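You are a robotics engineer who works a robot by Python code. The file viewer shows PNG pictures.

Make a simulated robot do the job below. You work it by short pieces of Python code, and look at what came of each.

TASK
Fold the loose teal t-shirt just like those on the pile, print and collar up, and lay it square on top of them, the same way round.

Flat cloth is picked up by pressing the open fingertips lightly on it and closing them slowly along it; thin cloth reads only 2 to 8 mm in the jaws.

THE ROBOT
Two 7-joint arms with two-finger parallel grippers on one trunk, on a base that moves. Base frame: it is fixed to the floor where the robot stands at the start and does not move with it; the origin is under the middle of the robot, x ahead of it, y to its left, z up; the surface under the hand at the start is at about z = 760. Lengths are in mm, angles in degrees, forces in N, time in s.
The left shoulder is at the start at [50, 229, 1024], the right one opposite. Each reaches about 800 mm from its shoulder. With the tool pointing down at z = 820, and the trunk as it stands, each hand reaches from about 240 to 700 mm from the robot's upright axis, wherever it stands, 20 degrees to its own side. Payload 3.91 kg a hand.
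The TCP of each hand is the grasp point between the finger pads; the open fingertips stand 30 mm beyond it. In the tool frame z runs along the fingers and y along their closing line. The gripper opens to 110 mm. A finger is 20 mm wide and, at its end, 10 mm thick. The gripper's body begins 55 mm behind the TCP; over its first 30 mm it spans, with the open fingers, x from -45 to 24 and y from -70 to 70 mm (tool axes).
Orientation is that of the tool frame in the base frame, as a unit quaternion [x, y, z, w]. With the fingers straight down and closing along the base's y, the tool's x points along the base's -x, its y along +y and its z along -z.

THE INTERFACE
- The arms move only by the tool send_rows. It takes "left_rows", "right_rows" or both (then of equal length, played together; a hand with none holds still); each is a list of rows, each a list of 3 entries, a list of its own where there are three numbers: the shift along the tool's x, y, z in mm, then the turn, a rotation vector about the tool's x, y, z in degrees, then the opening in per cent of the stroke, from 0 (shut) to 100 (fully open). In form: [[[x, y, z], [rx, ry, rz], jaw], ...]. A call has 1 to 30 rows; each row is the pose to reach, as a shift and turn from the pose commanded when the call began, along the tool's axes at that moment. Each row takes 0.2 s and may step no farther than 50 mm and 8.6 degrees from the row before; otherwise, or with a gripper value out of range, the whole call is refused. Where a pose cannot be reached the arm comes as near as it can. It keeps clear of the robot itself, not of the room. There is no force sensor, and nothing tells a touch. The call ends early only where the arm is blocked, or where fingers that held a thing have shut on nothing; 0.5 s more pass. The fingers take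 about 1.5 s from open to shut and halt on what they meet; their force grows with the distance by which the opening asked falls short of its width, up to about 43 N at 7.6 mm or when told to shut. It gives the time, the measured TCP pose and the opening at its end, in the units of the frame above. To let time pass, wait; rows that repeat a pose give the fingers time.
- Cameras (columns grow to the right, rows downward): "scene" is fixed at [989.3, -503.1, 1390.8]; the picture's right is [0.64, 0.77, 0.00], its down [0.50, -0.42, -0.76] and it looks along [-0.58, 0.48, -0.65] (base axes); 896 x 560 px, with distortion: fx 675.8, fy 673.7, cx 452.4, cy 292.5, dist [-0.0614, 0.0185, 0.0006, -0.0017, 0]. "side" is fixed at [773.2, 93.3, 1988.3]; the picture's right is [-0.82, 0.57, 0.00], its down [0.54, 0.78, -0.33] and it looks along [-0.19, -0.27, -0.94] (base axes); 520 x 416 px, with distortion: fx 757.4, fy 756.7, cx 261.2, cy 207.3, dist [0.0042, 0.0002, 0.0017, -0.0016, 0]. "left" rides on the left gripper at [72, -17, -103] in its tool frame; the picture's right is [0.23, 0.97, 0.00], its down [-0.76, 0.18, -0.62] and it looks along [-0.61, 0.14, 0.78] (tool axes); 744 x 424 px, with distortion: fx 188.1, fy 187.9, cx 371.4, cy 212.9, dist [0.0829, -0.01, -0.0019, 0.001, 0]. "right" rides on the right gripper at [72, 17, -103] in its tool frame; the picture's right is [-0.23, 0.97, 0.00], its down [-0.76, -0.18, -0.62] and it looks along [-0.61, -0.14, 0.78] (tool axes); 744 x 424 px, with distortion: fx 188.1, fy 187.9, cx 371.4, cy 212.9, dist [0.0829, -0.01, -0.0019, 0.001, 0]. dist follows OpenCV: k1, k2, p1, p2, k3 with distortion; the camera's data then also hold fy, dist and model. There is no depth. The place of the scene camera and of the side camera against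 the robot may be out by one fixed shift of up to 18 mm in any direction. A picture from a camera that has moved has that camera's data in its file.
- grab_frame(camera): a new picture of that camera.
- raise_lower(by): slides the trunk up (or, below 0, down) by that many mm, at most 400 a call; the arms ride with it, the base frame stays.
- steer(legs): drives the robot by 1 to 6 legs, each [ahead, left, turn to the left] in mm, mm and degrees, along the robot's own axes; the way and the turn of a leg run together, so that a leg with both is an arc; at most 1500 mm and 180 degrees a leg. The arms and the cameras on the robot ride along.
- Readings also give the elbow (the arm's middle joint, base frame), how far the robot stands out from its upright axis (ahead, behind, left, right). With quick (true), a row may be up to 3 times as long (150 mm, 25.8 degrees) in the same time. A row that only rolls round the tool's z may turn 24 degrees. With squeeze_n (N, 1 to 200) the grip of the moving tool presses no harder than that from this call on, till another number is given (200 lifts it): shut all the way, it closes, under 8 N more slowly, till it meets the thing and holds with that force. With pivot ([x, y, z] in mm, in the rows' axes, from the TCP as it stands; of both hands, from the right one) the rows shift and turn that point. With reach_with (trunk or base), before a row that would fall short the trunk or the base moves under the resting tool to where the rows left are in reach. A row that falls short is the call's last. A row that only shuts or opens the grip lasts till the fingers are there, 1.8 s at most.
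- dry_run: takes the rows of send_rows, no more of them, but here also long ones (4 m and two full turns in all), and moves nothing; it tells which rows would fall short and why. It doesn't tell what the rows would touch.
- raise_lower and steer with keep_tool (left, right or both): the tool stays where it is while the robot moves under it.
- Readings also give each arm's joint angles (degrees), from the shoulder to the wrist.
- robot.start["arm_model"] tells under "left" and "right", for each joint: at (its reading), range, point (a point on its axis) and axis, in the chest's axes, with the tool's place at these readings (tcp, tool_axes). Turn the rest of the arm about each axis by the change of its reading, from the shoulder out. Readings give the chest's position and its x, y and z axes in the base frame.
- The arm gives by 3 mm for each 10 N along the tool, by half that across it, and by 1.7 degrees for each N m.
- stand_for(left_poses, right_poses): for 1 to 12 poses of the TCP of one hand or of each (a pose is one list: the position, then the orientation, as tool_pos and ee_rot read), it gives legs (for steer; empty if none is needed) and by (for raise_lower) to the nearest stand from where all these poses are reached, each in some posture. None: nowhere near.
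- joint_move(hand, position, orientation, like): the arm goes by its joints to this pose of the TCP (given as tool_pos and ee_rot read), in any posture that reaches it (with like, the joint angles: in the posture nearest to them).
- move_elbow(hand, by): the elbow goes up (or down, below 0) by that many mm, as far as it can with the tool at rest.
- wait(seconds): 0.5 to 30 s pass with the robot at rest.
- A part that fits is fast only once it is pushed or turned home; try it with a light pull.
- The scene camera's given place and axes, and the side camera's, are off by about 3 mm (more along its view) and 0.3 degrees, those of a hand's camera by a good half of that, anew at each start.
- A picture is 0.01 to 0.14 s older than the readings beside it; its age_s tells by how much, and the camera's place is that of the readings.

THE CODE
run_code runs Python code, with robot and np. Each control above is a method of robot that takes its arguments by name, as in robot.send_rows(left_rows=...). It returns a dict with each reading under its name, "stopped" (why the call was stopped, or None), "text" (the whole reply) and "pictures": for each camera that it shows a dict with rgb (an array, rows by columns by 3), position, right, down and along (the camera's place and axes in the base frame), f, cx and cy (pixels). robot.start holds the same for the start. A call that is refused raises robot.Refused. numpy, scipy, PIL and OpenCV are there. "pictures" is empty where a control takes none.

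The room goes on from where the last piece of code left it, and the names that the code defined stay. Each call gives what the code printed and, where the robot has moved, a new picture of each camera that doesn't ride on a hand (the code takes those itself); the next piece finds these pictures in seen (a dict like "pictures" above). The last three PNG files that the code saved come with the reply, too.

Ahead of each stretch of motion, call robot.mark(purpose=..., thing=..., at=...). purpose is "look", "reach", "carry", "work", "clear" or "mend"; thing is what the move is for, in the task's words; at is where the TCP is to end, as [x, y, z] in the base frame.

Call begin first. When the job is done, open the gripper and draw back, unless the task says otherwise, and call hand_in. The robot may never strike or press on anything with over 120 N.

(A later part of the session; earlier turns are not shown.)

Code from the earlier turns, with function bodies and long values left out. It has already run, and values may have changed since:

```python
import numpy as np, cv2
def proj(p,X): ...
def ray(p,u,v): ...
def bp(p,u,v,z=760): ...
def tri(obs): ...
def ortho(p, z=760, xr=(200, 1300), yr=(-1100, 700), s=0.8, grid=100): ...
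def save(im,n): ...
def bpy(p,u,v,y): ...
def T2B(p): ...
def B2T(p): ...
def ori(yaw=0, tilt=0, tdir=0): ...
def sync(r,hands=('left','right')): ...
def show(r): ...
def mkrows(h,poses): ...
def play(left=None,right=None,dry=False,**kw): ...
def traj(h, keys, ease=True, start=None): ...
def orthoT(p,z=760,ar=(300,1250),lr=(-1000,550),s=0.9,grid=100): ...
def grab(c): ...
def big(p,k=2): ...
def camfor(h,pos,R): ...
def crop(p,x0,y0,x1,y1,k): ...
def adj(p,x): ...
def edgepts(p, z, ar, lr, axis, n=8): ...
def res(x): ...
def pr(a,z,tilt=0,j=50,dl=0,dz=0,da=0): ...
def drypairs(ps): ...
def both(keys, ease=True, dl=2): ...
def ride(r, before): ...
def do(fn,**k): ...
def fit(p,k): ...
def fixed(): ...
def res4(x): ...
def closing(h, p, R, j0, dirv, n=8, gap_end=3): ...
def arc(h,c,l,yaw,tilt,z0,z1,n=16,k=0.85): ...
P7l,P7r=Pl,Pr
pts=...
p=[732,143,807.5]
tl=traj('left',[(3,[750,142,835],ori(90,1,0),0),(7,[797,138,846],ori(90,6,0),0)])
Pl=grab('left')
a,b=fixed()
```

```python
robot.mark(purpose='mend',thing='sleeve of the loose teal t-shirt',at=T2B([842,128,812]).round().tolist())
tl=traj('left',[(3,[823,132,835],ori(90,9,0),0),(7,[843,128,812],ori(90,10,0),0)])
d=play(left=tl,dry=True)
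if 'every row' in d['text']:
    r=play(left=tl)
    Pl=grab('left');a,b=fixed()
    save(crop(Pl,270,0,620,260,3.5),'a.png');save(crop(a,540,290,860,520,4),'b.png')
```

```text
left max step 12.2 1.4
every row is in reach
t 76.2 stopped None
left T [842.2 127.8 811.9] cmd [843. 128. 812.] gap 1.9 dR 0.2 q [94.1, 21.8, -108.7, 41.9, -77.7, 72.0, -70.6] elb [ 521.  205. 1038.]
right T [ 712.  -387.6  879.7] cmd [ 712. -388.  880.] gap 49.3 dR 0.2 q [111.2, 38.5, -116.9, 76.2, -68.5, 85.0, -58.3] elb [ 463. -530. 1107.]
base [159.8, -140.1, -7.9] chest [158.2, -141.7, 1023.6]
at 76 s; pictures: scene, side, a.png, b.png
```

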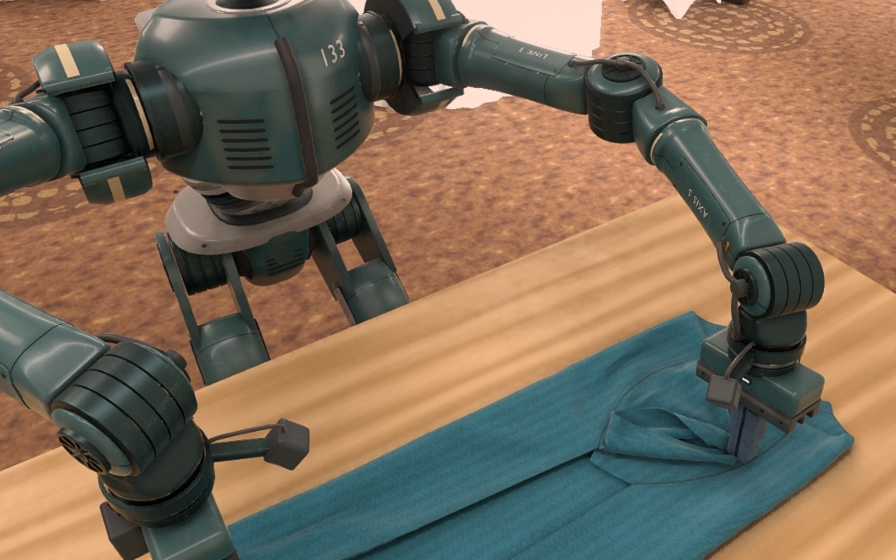

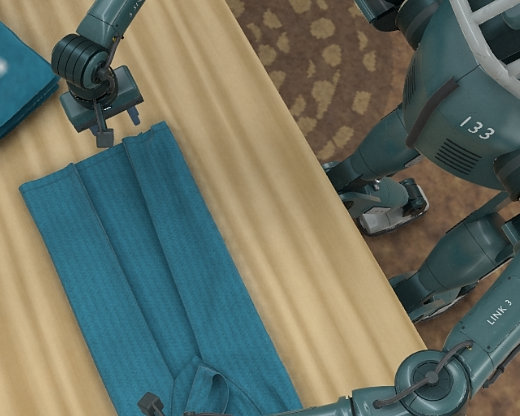

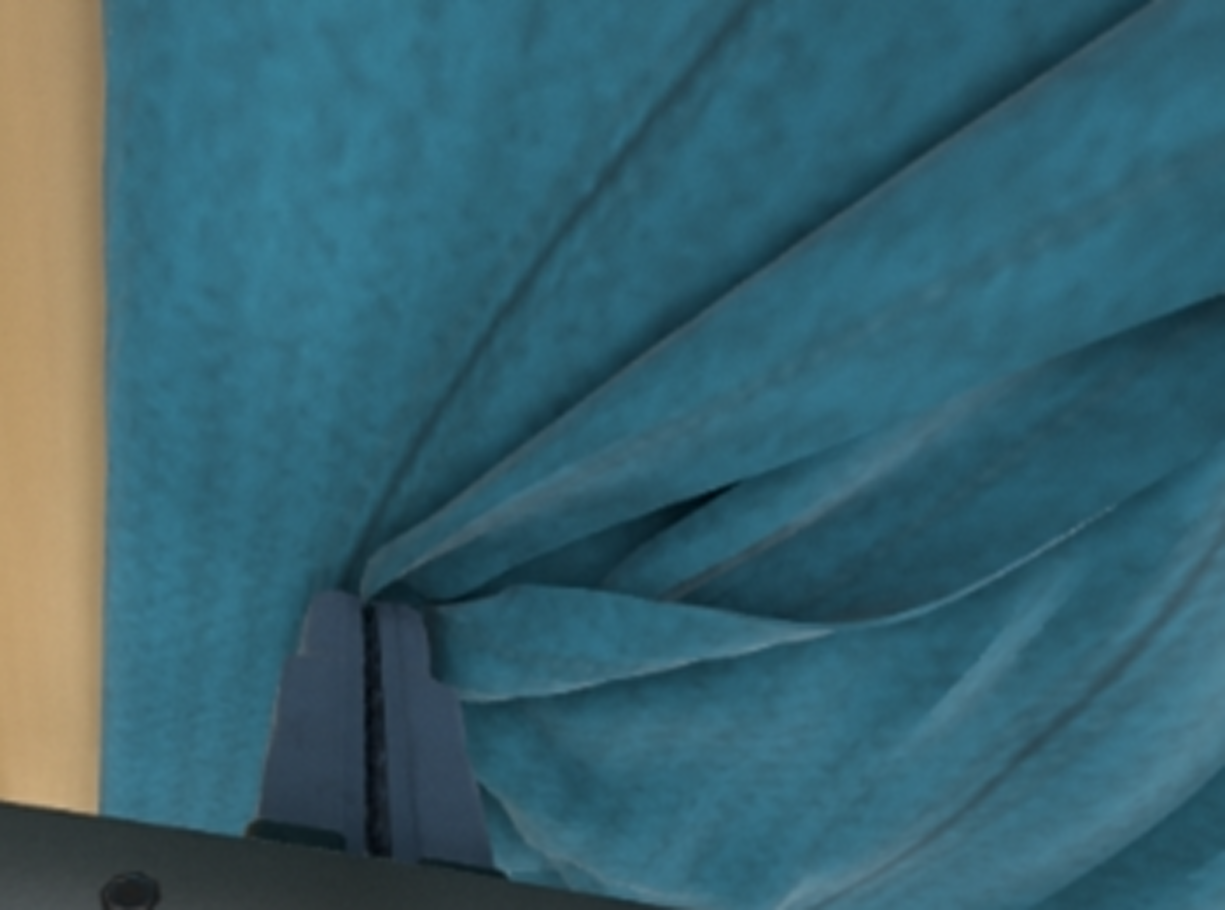

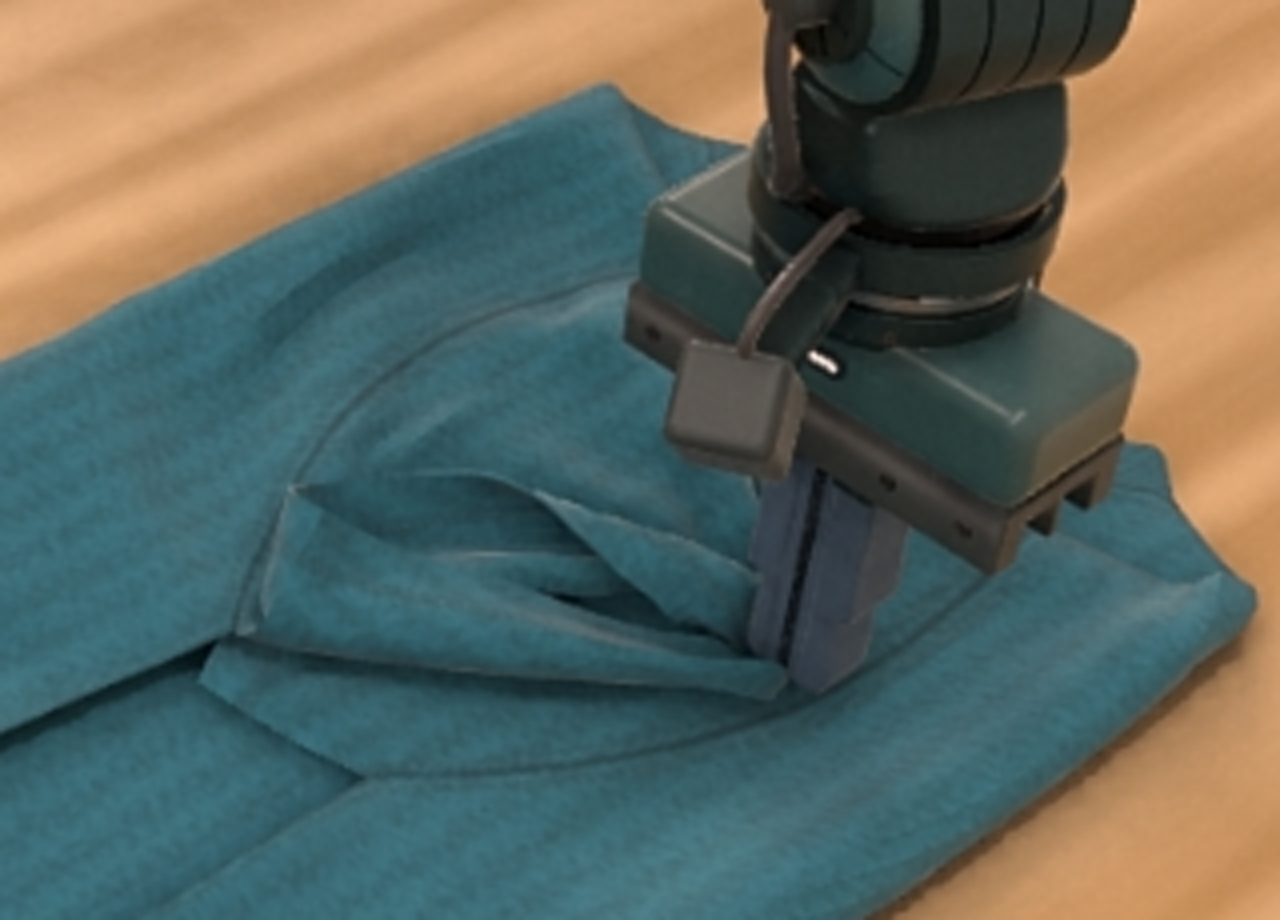

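```python
save(np.vstack([orthoT(p,z=768,ar=(560,1000),lr=(-500,350),s=1.5,grid=50) for p in(a,b)]),'b.png')
save(big(Pl),'a.png')
```

```text
at 76 s; pictures: b.png, a.png
```

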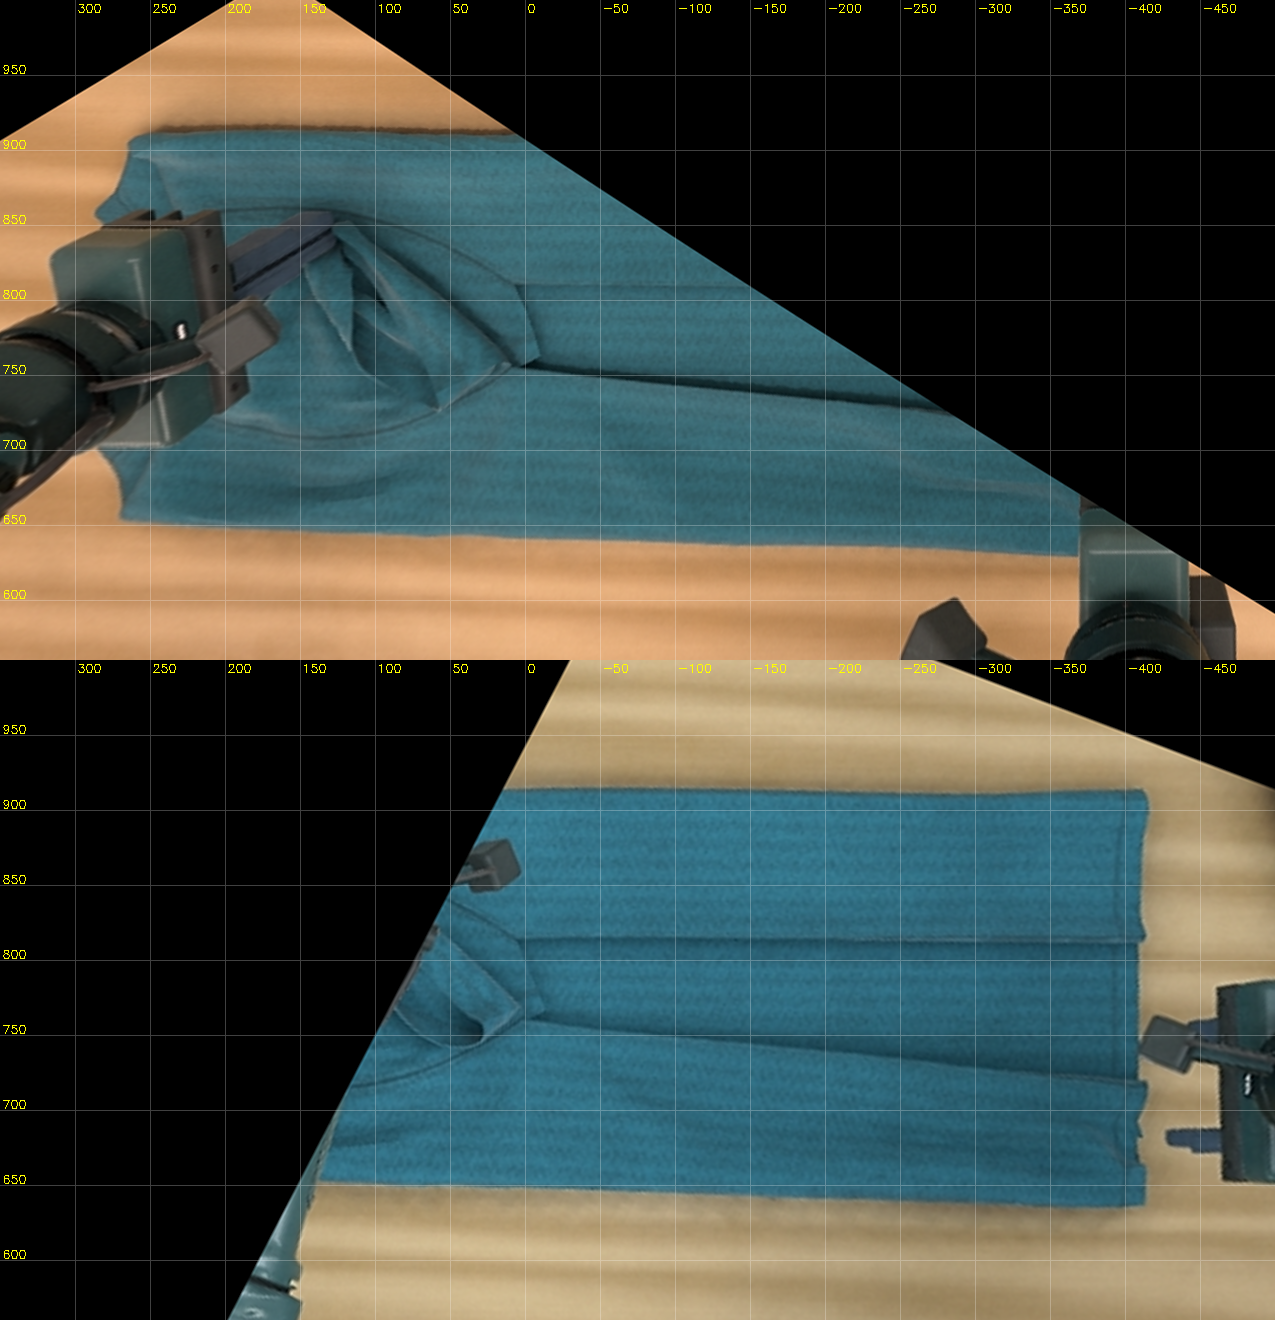

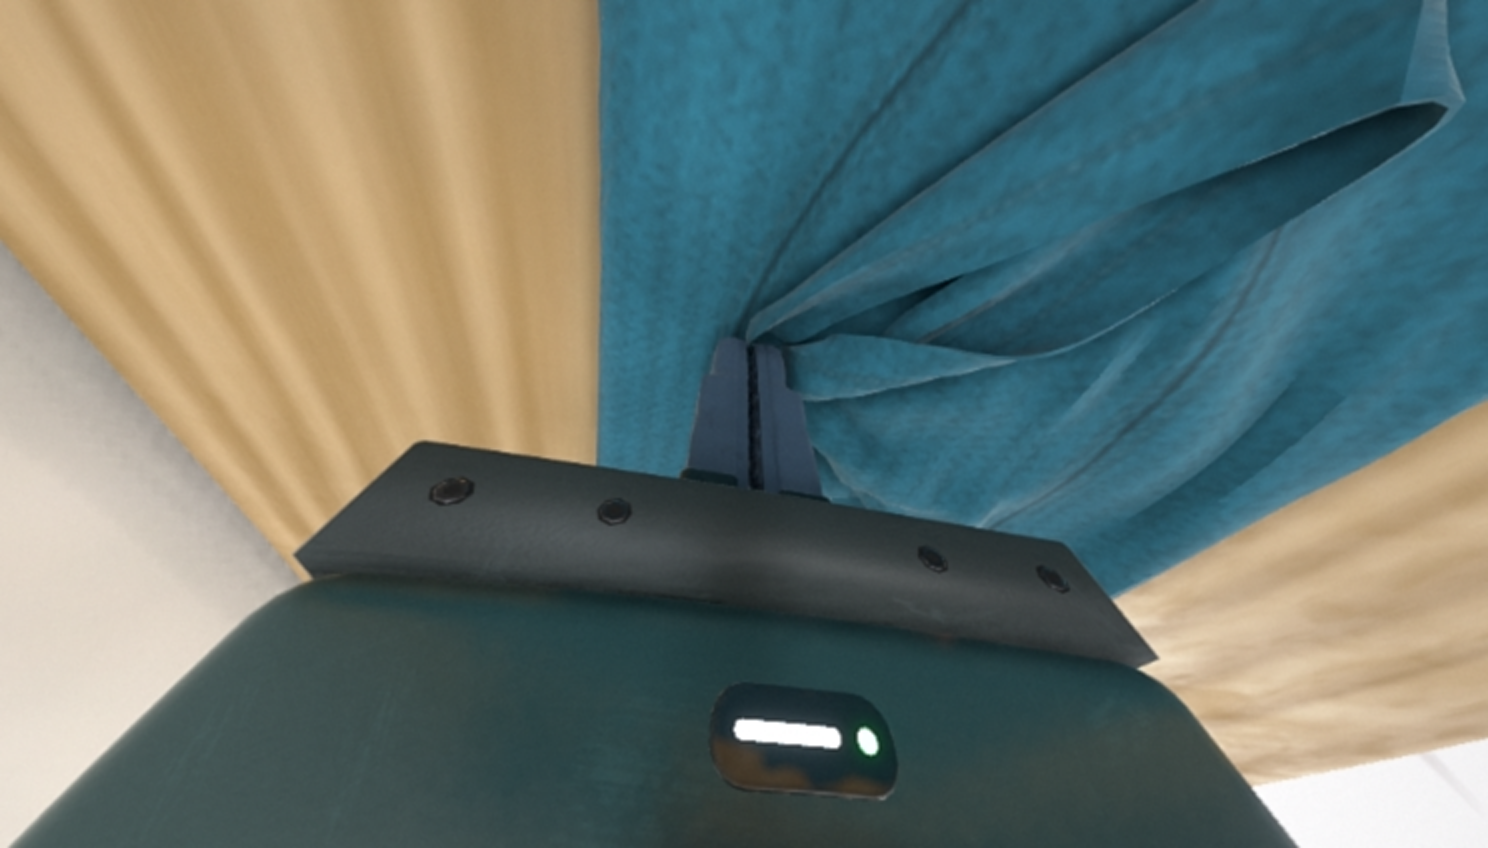

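```python
def tipkey(n,tip,R,j): return (n,B2T(T2B(tip)-R.apply([0,0,30])),R,j)
robot.mark(purpose='mend',thing='second side fold of the loose teal t-shirt',at=T2B([618,122,990]).round().tolist())
tl=traj('left',[tipkey(5,[800,126,878],ori(90,6,0),0),tipkey(9,[715,124,945],ori(90,3,0),0),tipkey(14,[618,122,962],ori(90,0,0),0)])
r=play(left=tl)
Pl=grab('left');a,b=fixed()
save(big(Pl),'a.png');save(crop(a,440,180,860,520,3),'b.png')
```

```text
left max step 29.6 1.1
t 80.1 stopped None
left T [618.1 122.3 991.8] cmd [618. 122. 992.] gap 1.9 dR 0.2 q [124.8, 50.0, -107.1, 100.2, -66.9, 96.1, -41.6] elb [ 406.  333. 1142.]
right T [ 712.  -387.6  879.7] cmd [ 712. -388.  880.] gap 49.3 dR 0.2 q [111.2, 38.5, -117.0, 76.2, -68.5, 84.9, -58.3] elb [ 463. -530. 1107.]
base [159.9, -140.2, -7.9] chest [158.2, -141.6, 1024.1]
at 81 s; pictures: scene, side, a.png, b.png
```

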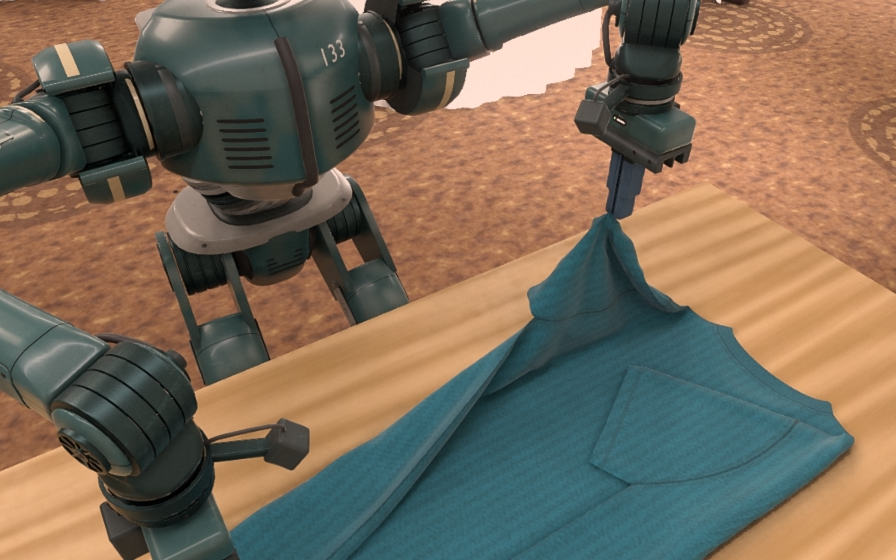

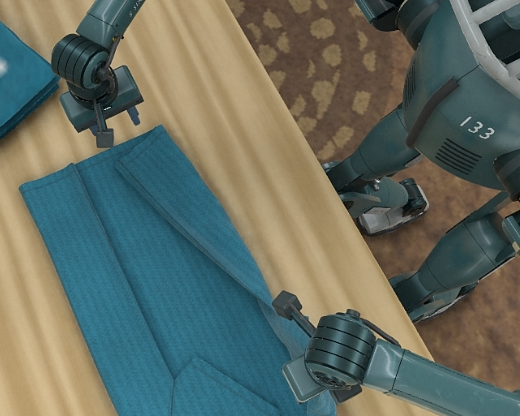

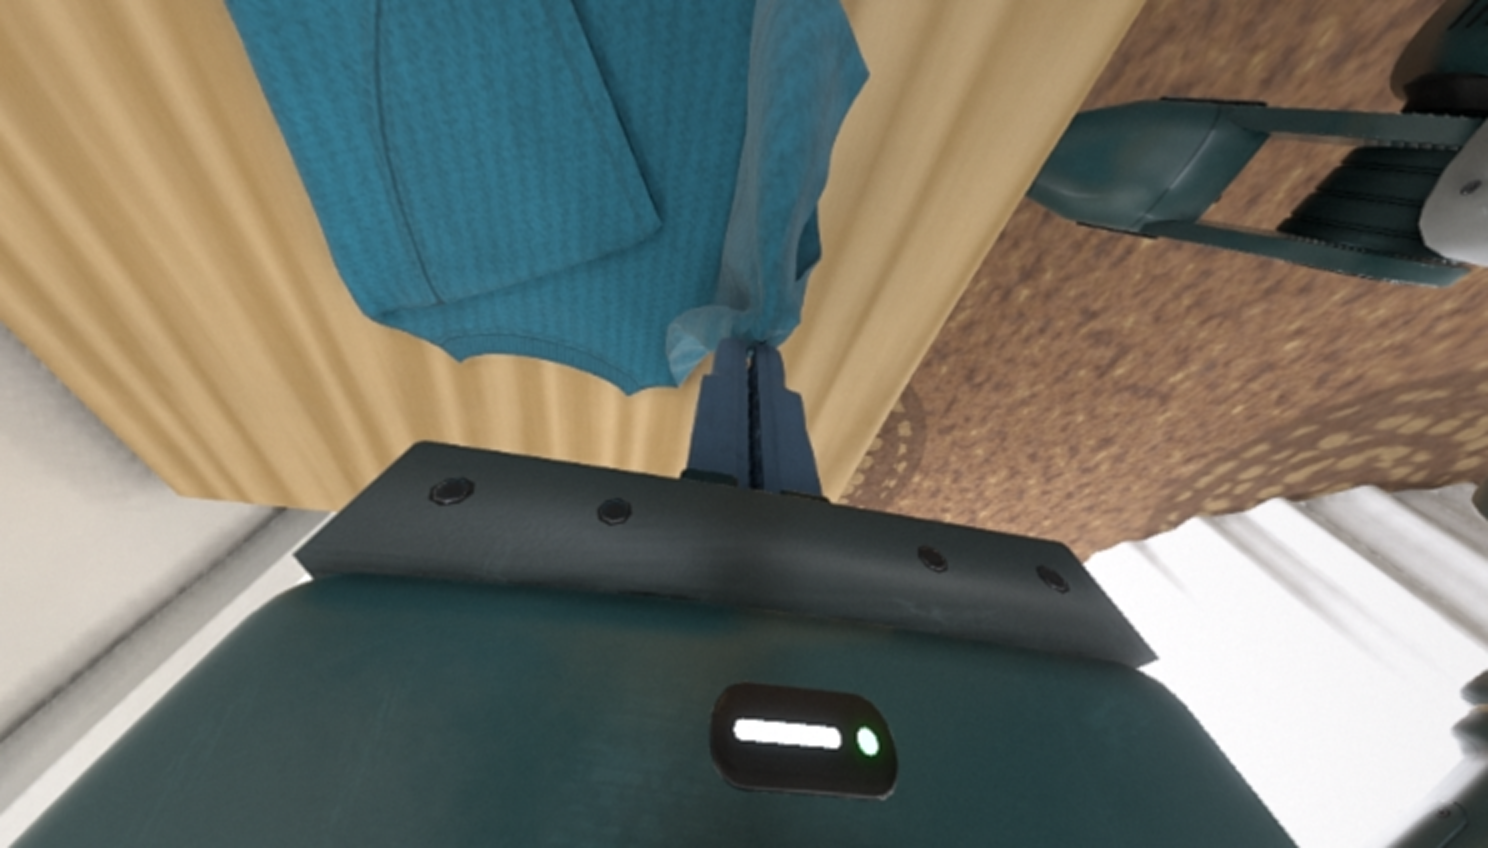

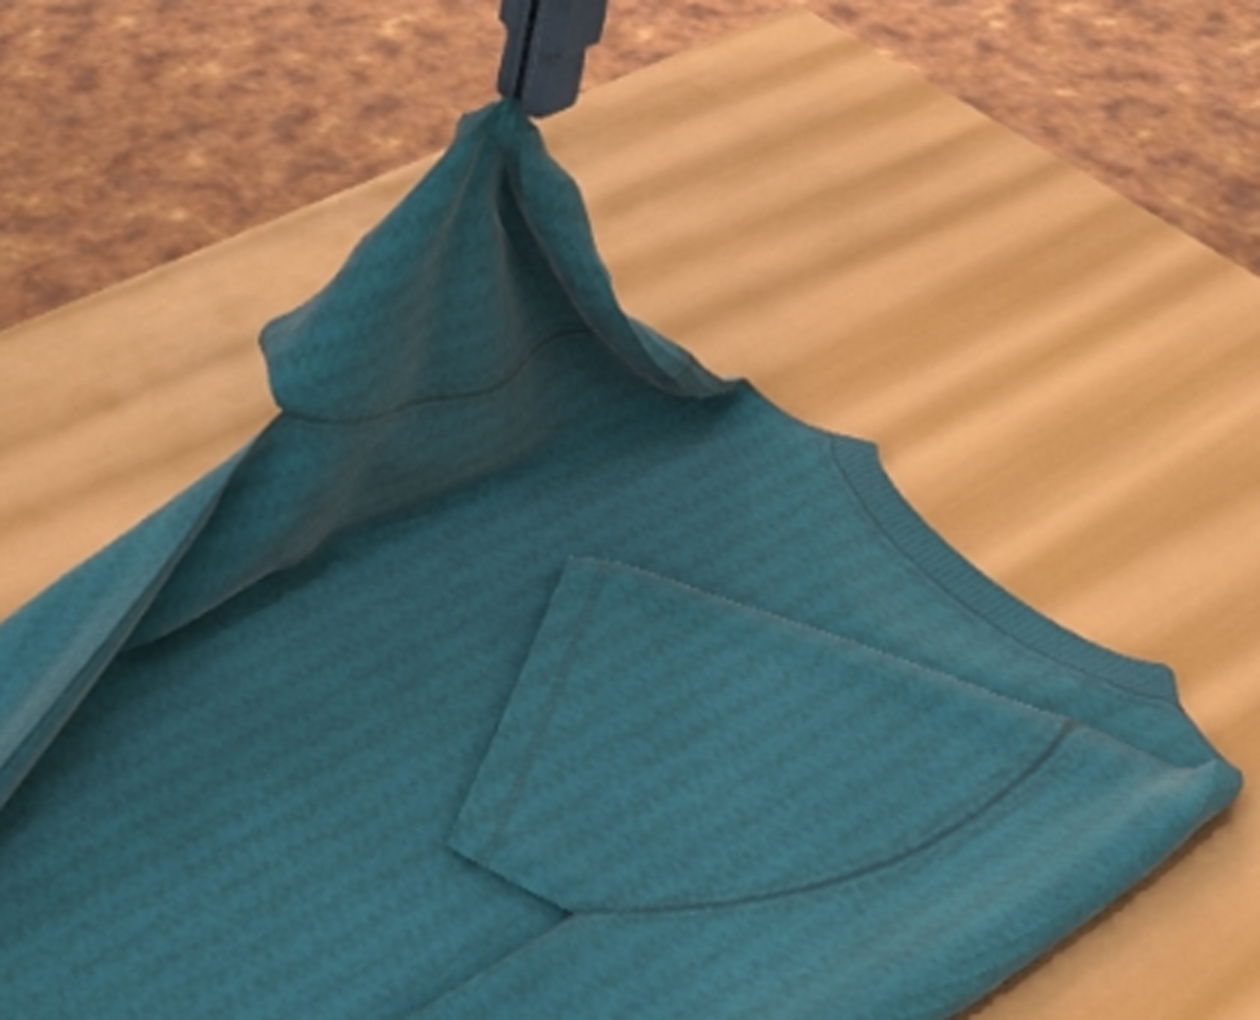

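```python
Pr=grab('right')
save(np.hstack([orthoT(Pr,z=768,ar=(590,940),lr=(-450,-200),s=2.5,grid=50),orthoT(b,z=768,ar=(590,940),lr=(-450,-200),s=2.5,grid=50)]),'a.png')
save(big(Pr),'b.png')
```

```text
at 81 s; pictures: a.png, b.png
```

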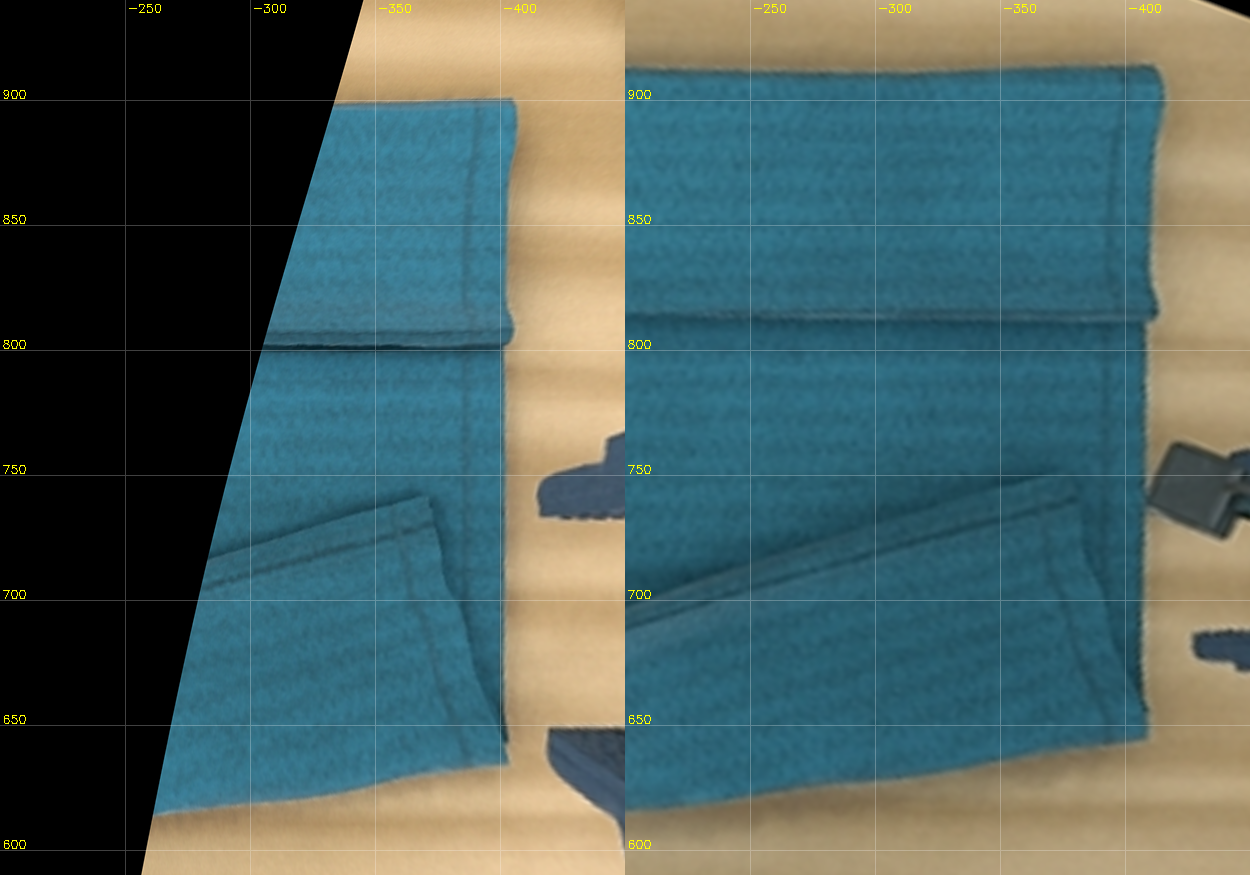

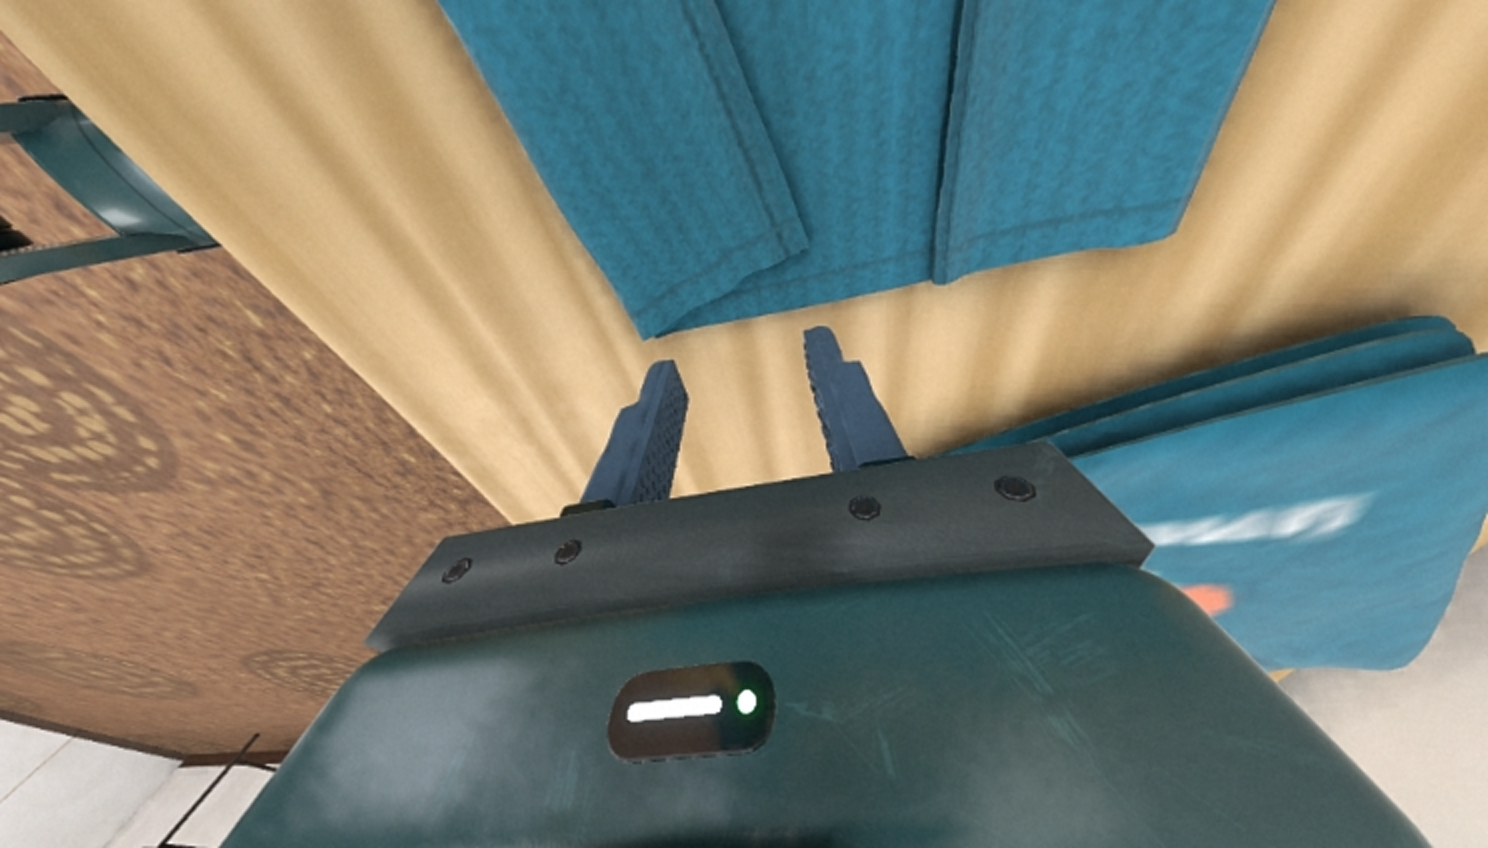

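```python
robot.mark(purpose='mend',thing='hem corner of the second side flap',at=T2B([712,-352,795]).round().tolist())
p=[726,-352,795]
tr=traj('right',[(5,[725,-354,822],ori(-90),30),(9,p,ori(-90),29)])+closing('right',p,ori(-90),29,[-1,0,0],n=7)
r=play(right=tr)
Pr=grab('right')
save(crop(Pr,220,40,520,260,4),'a.png')
```

```text
right max step 18.4 1.2
t 84.2 stopped None
left T [618.1 122.5 991.8] cmd [618. 122. 992.] gap 1.9 dR 0.2 q [124.8, 50.0, -107.2, 100.2, -66.9, 96.1, -41.6] elb [ 406.  333. 1142.]
right T [ 711.2 -351.8  795.1] cmd [ 711.6 -352.   795. ] gap 2.9 dR 0.3 q [103.2, 36.6, -118.3, 81.7, -76.1, 71.6, -50.2] elb [ 478. -521. 1074.]
base [159.9, -140.1, -7.9] chest [158.2, -141.6, 1024.1]
at 84 s; pictures: scene, side, a.png
```

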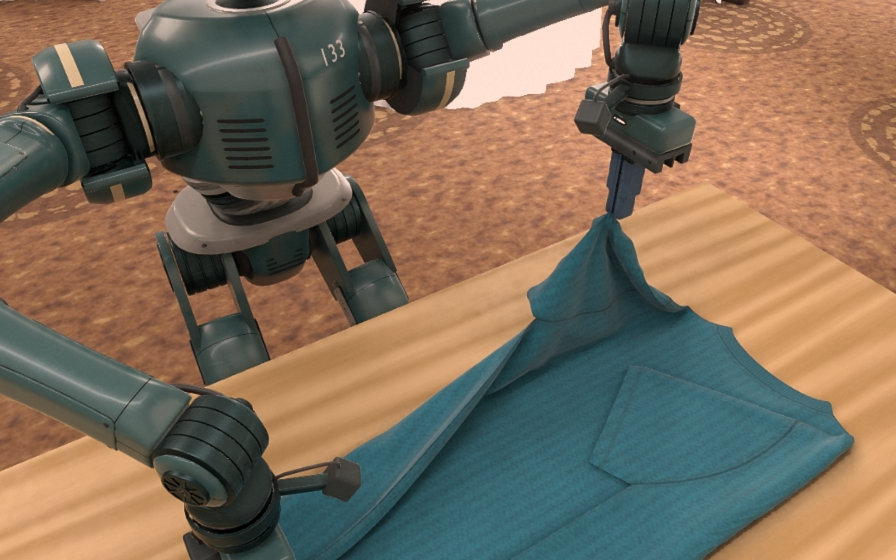

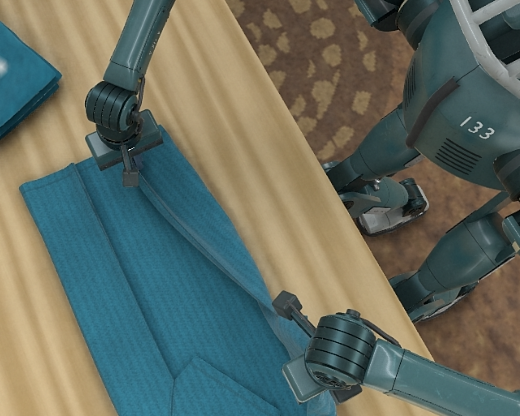

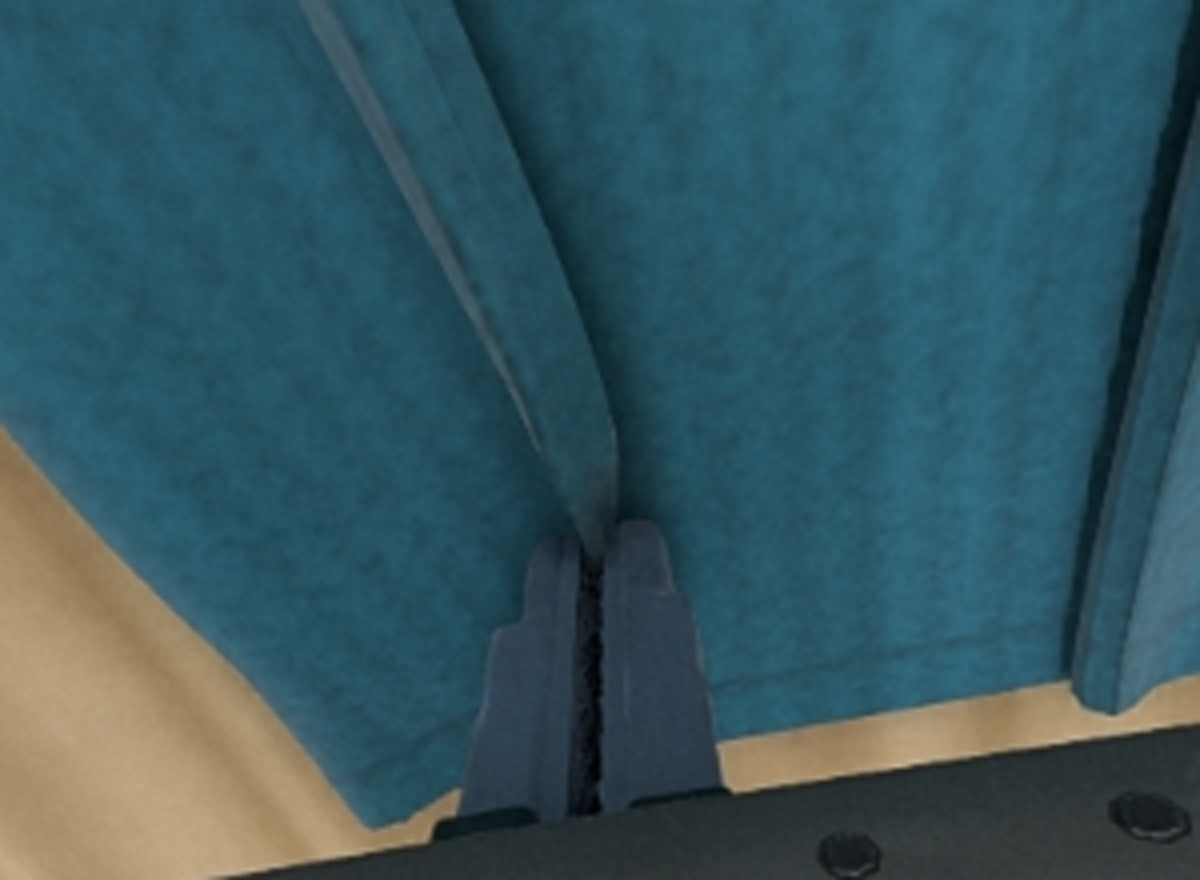

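```python
robot.mark(purpose='mend',thing='second side fold of the loose teal t-shirt',at=T2B([806,128,816]).round().tolist())
tl=traj('left',[tipkey(5,[590,124,922],ori(90),0),tipkey(9,[650,125,918],ori(90),0),tipkey(13,[740,126,878],ori(90,-2,0),0),tipkey(16,[785,127,830],ori(90,-3,0),0),tipkey(20,[804,128,787],ori(90,-3,0),0)])
tr=traj('right',[tipkey(5,[655,-366,810],ori(-90),0),tipkey(9,[645,-372,810],ori(-90),0),tipkey(14,[668,-376,800],ori(-90,-5,0),0),tipkey(20,[685,-377,771],ori(-90,-12,0),0)])
d=play(left=tl,right=tr,dry=True)
if 'every row' in d['text']:
    r=play(left=tl,right=tr)
    Pl=grab('left');a,b=fixed()
    save(big(Pl),'a.png')
    save(np.vstack([orthoT(p,z=768,ar=(560,1000),lr=(-500,350),s=1.5,grid=50) for p in(a,b)]),'b.png')
```

```text
left max step 27.5 0.7
right max step 21.0 1.5
every row is in reach
t 88.7 stopped None
left T [806.2 127.7 817.2] cmd [805.6 128.  817. ] gap 1.9 dR 0.2 q [94.9, 19.5, -110.9, 37.8, -71.0, 85.1, -73.8] elb [ 524.  193. 1042.]
right T [ 691.3 -376.8  800.2] cmd [ 691.2 -377.   800.3] gap 2.9 dR 0.2 q [102.4, 36.4, -118.4, 75.1, -67.8, 82.6, -57.8] elb [ 479. -521. 1070.]
base [159.8, -140.2, -7.9] chest [158.5, -141.6, 1023.3]
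at 89 s; pictures: scene, side, a.png, b.png
```

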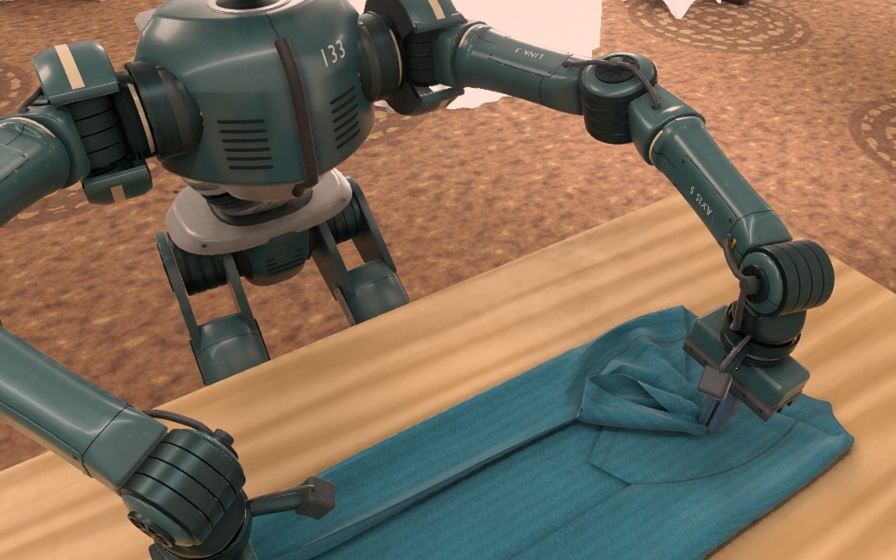

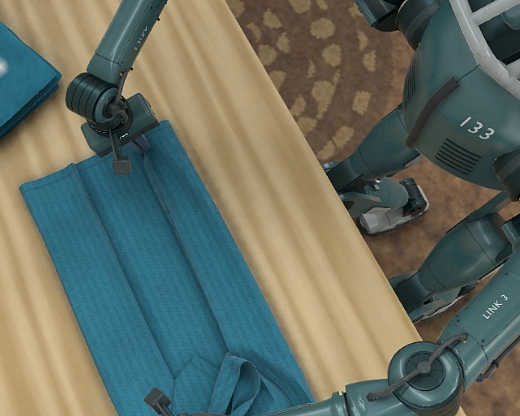

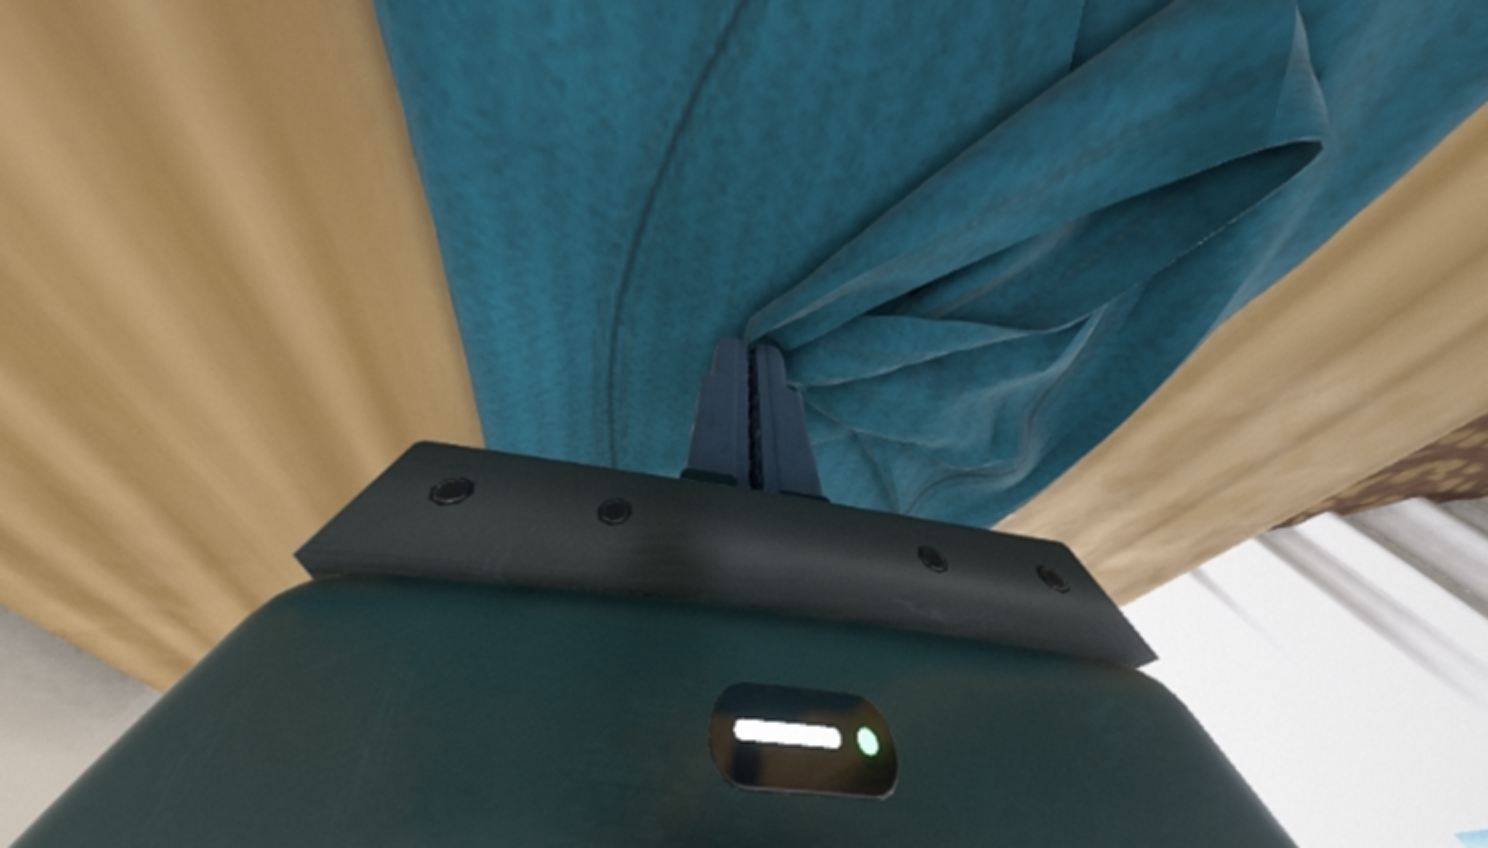

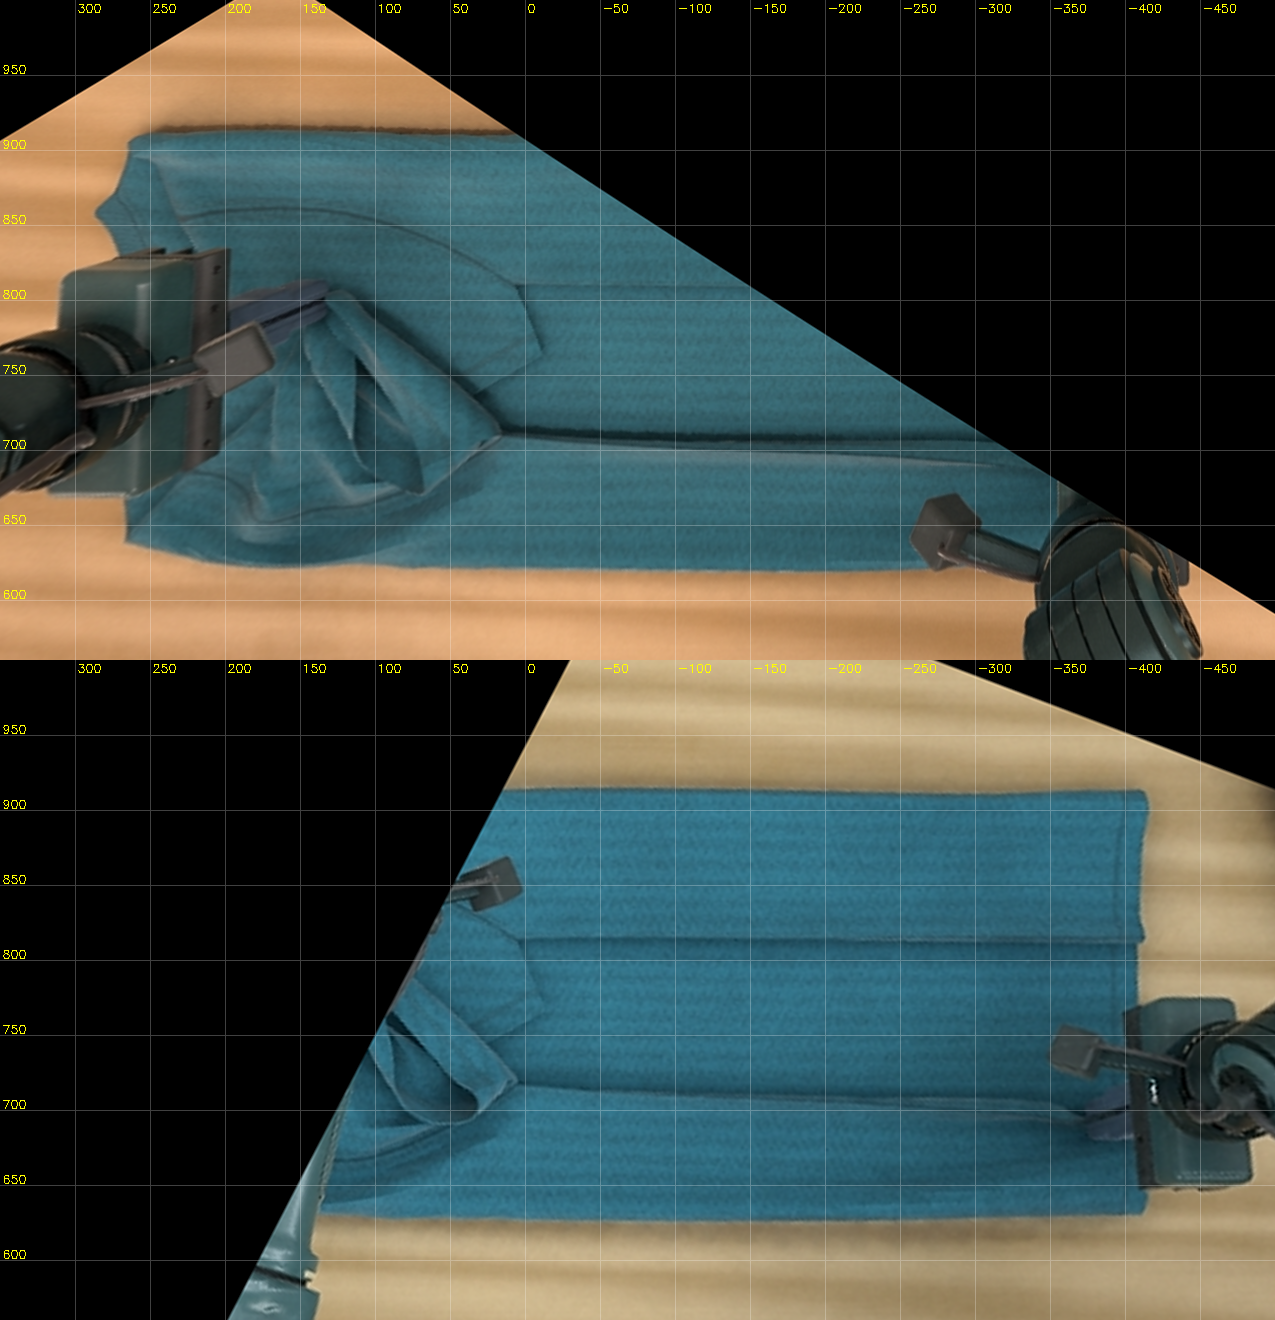

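```python
robot.mark(purpose='mend',thing='sleeve of the loose teal t-shirt',at=T2B([829,96,813]).round().tolist())
tl=traj('left',[tipkey(8,[830,96,784],ori(90,4,0),0)])
tr=traj('right',[(4,[708,-377,803],ori(-90,-9,0),32),(8,[716,-377,850],ori(-90,-4,0),40)])
d=play(left=tl,right=tr,dry=True)
if 'every row' in d['text']:
    r=play(left=tl,right=tr)
    Pl=grab('left');a,b=fixed()
    save(big(Pl),'a.png');save(crop(a,540,290,860,520,4),'c.png')
    save(np.vstack([orthoT(p,z=768,ar=(560,1000),lr=(-500,350),s=1.5,grid=50) for p in(a,b)]),'b.png')
```

```text
left max step 7.2 1.3
right max step 16.3 1.7
every row is in reach
t 91.1 stopped None
left T [828.5  96.4 813.5] cmd [827.9  96.  813.9] gap 1.9 dR 0.3 q [94.3, 16.3, -110.6, 37.4, -73.2, 78.4, -70.6] elb [ 529.  177. 1040.]
right T [ 716.3 -377.2  850.3] cmd [ 716. -377.  850.] gap 44.8 dR 0.1 q [108.3, 36.7, -118.0, 75.7, -69.3, 81.4, -57.3] elb [ 472. -521. 1096.]
base [159.9, -140.1, -7.9] chest [158.5, -141.6, 1023.7]
at 91 s; pictures: scene, side, a.png, c.png, b.png
```

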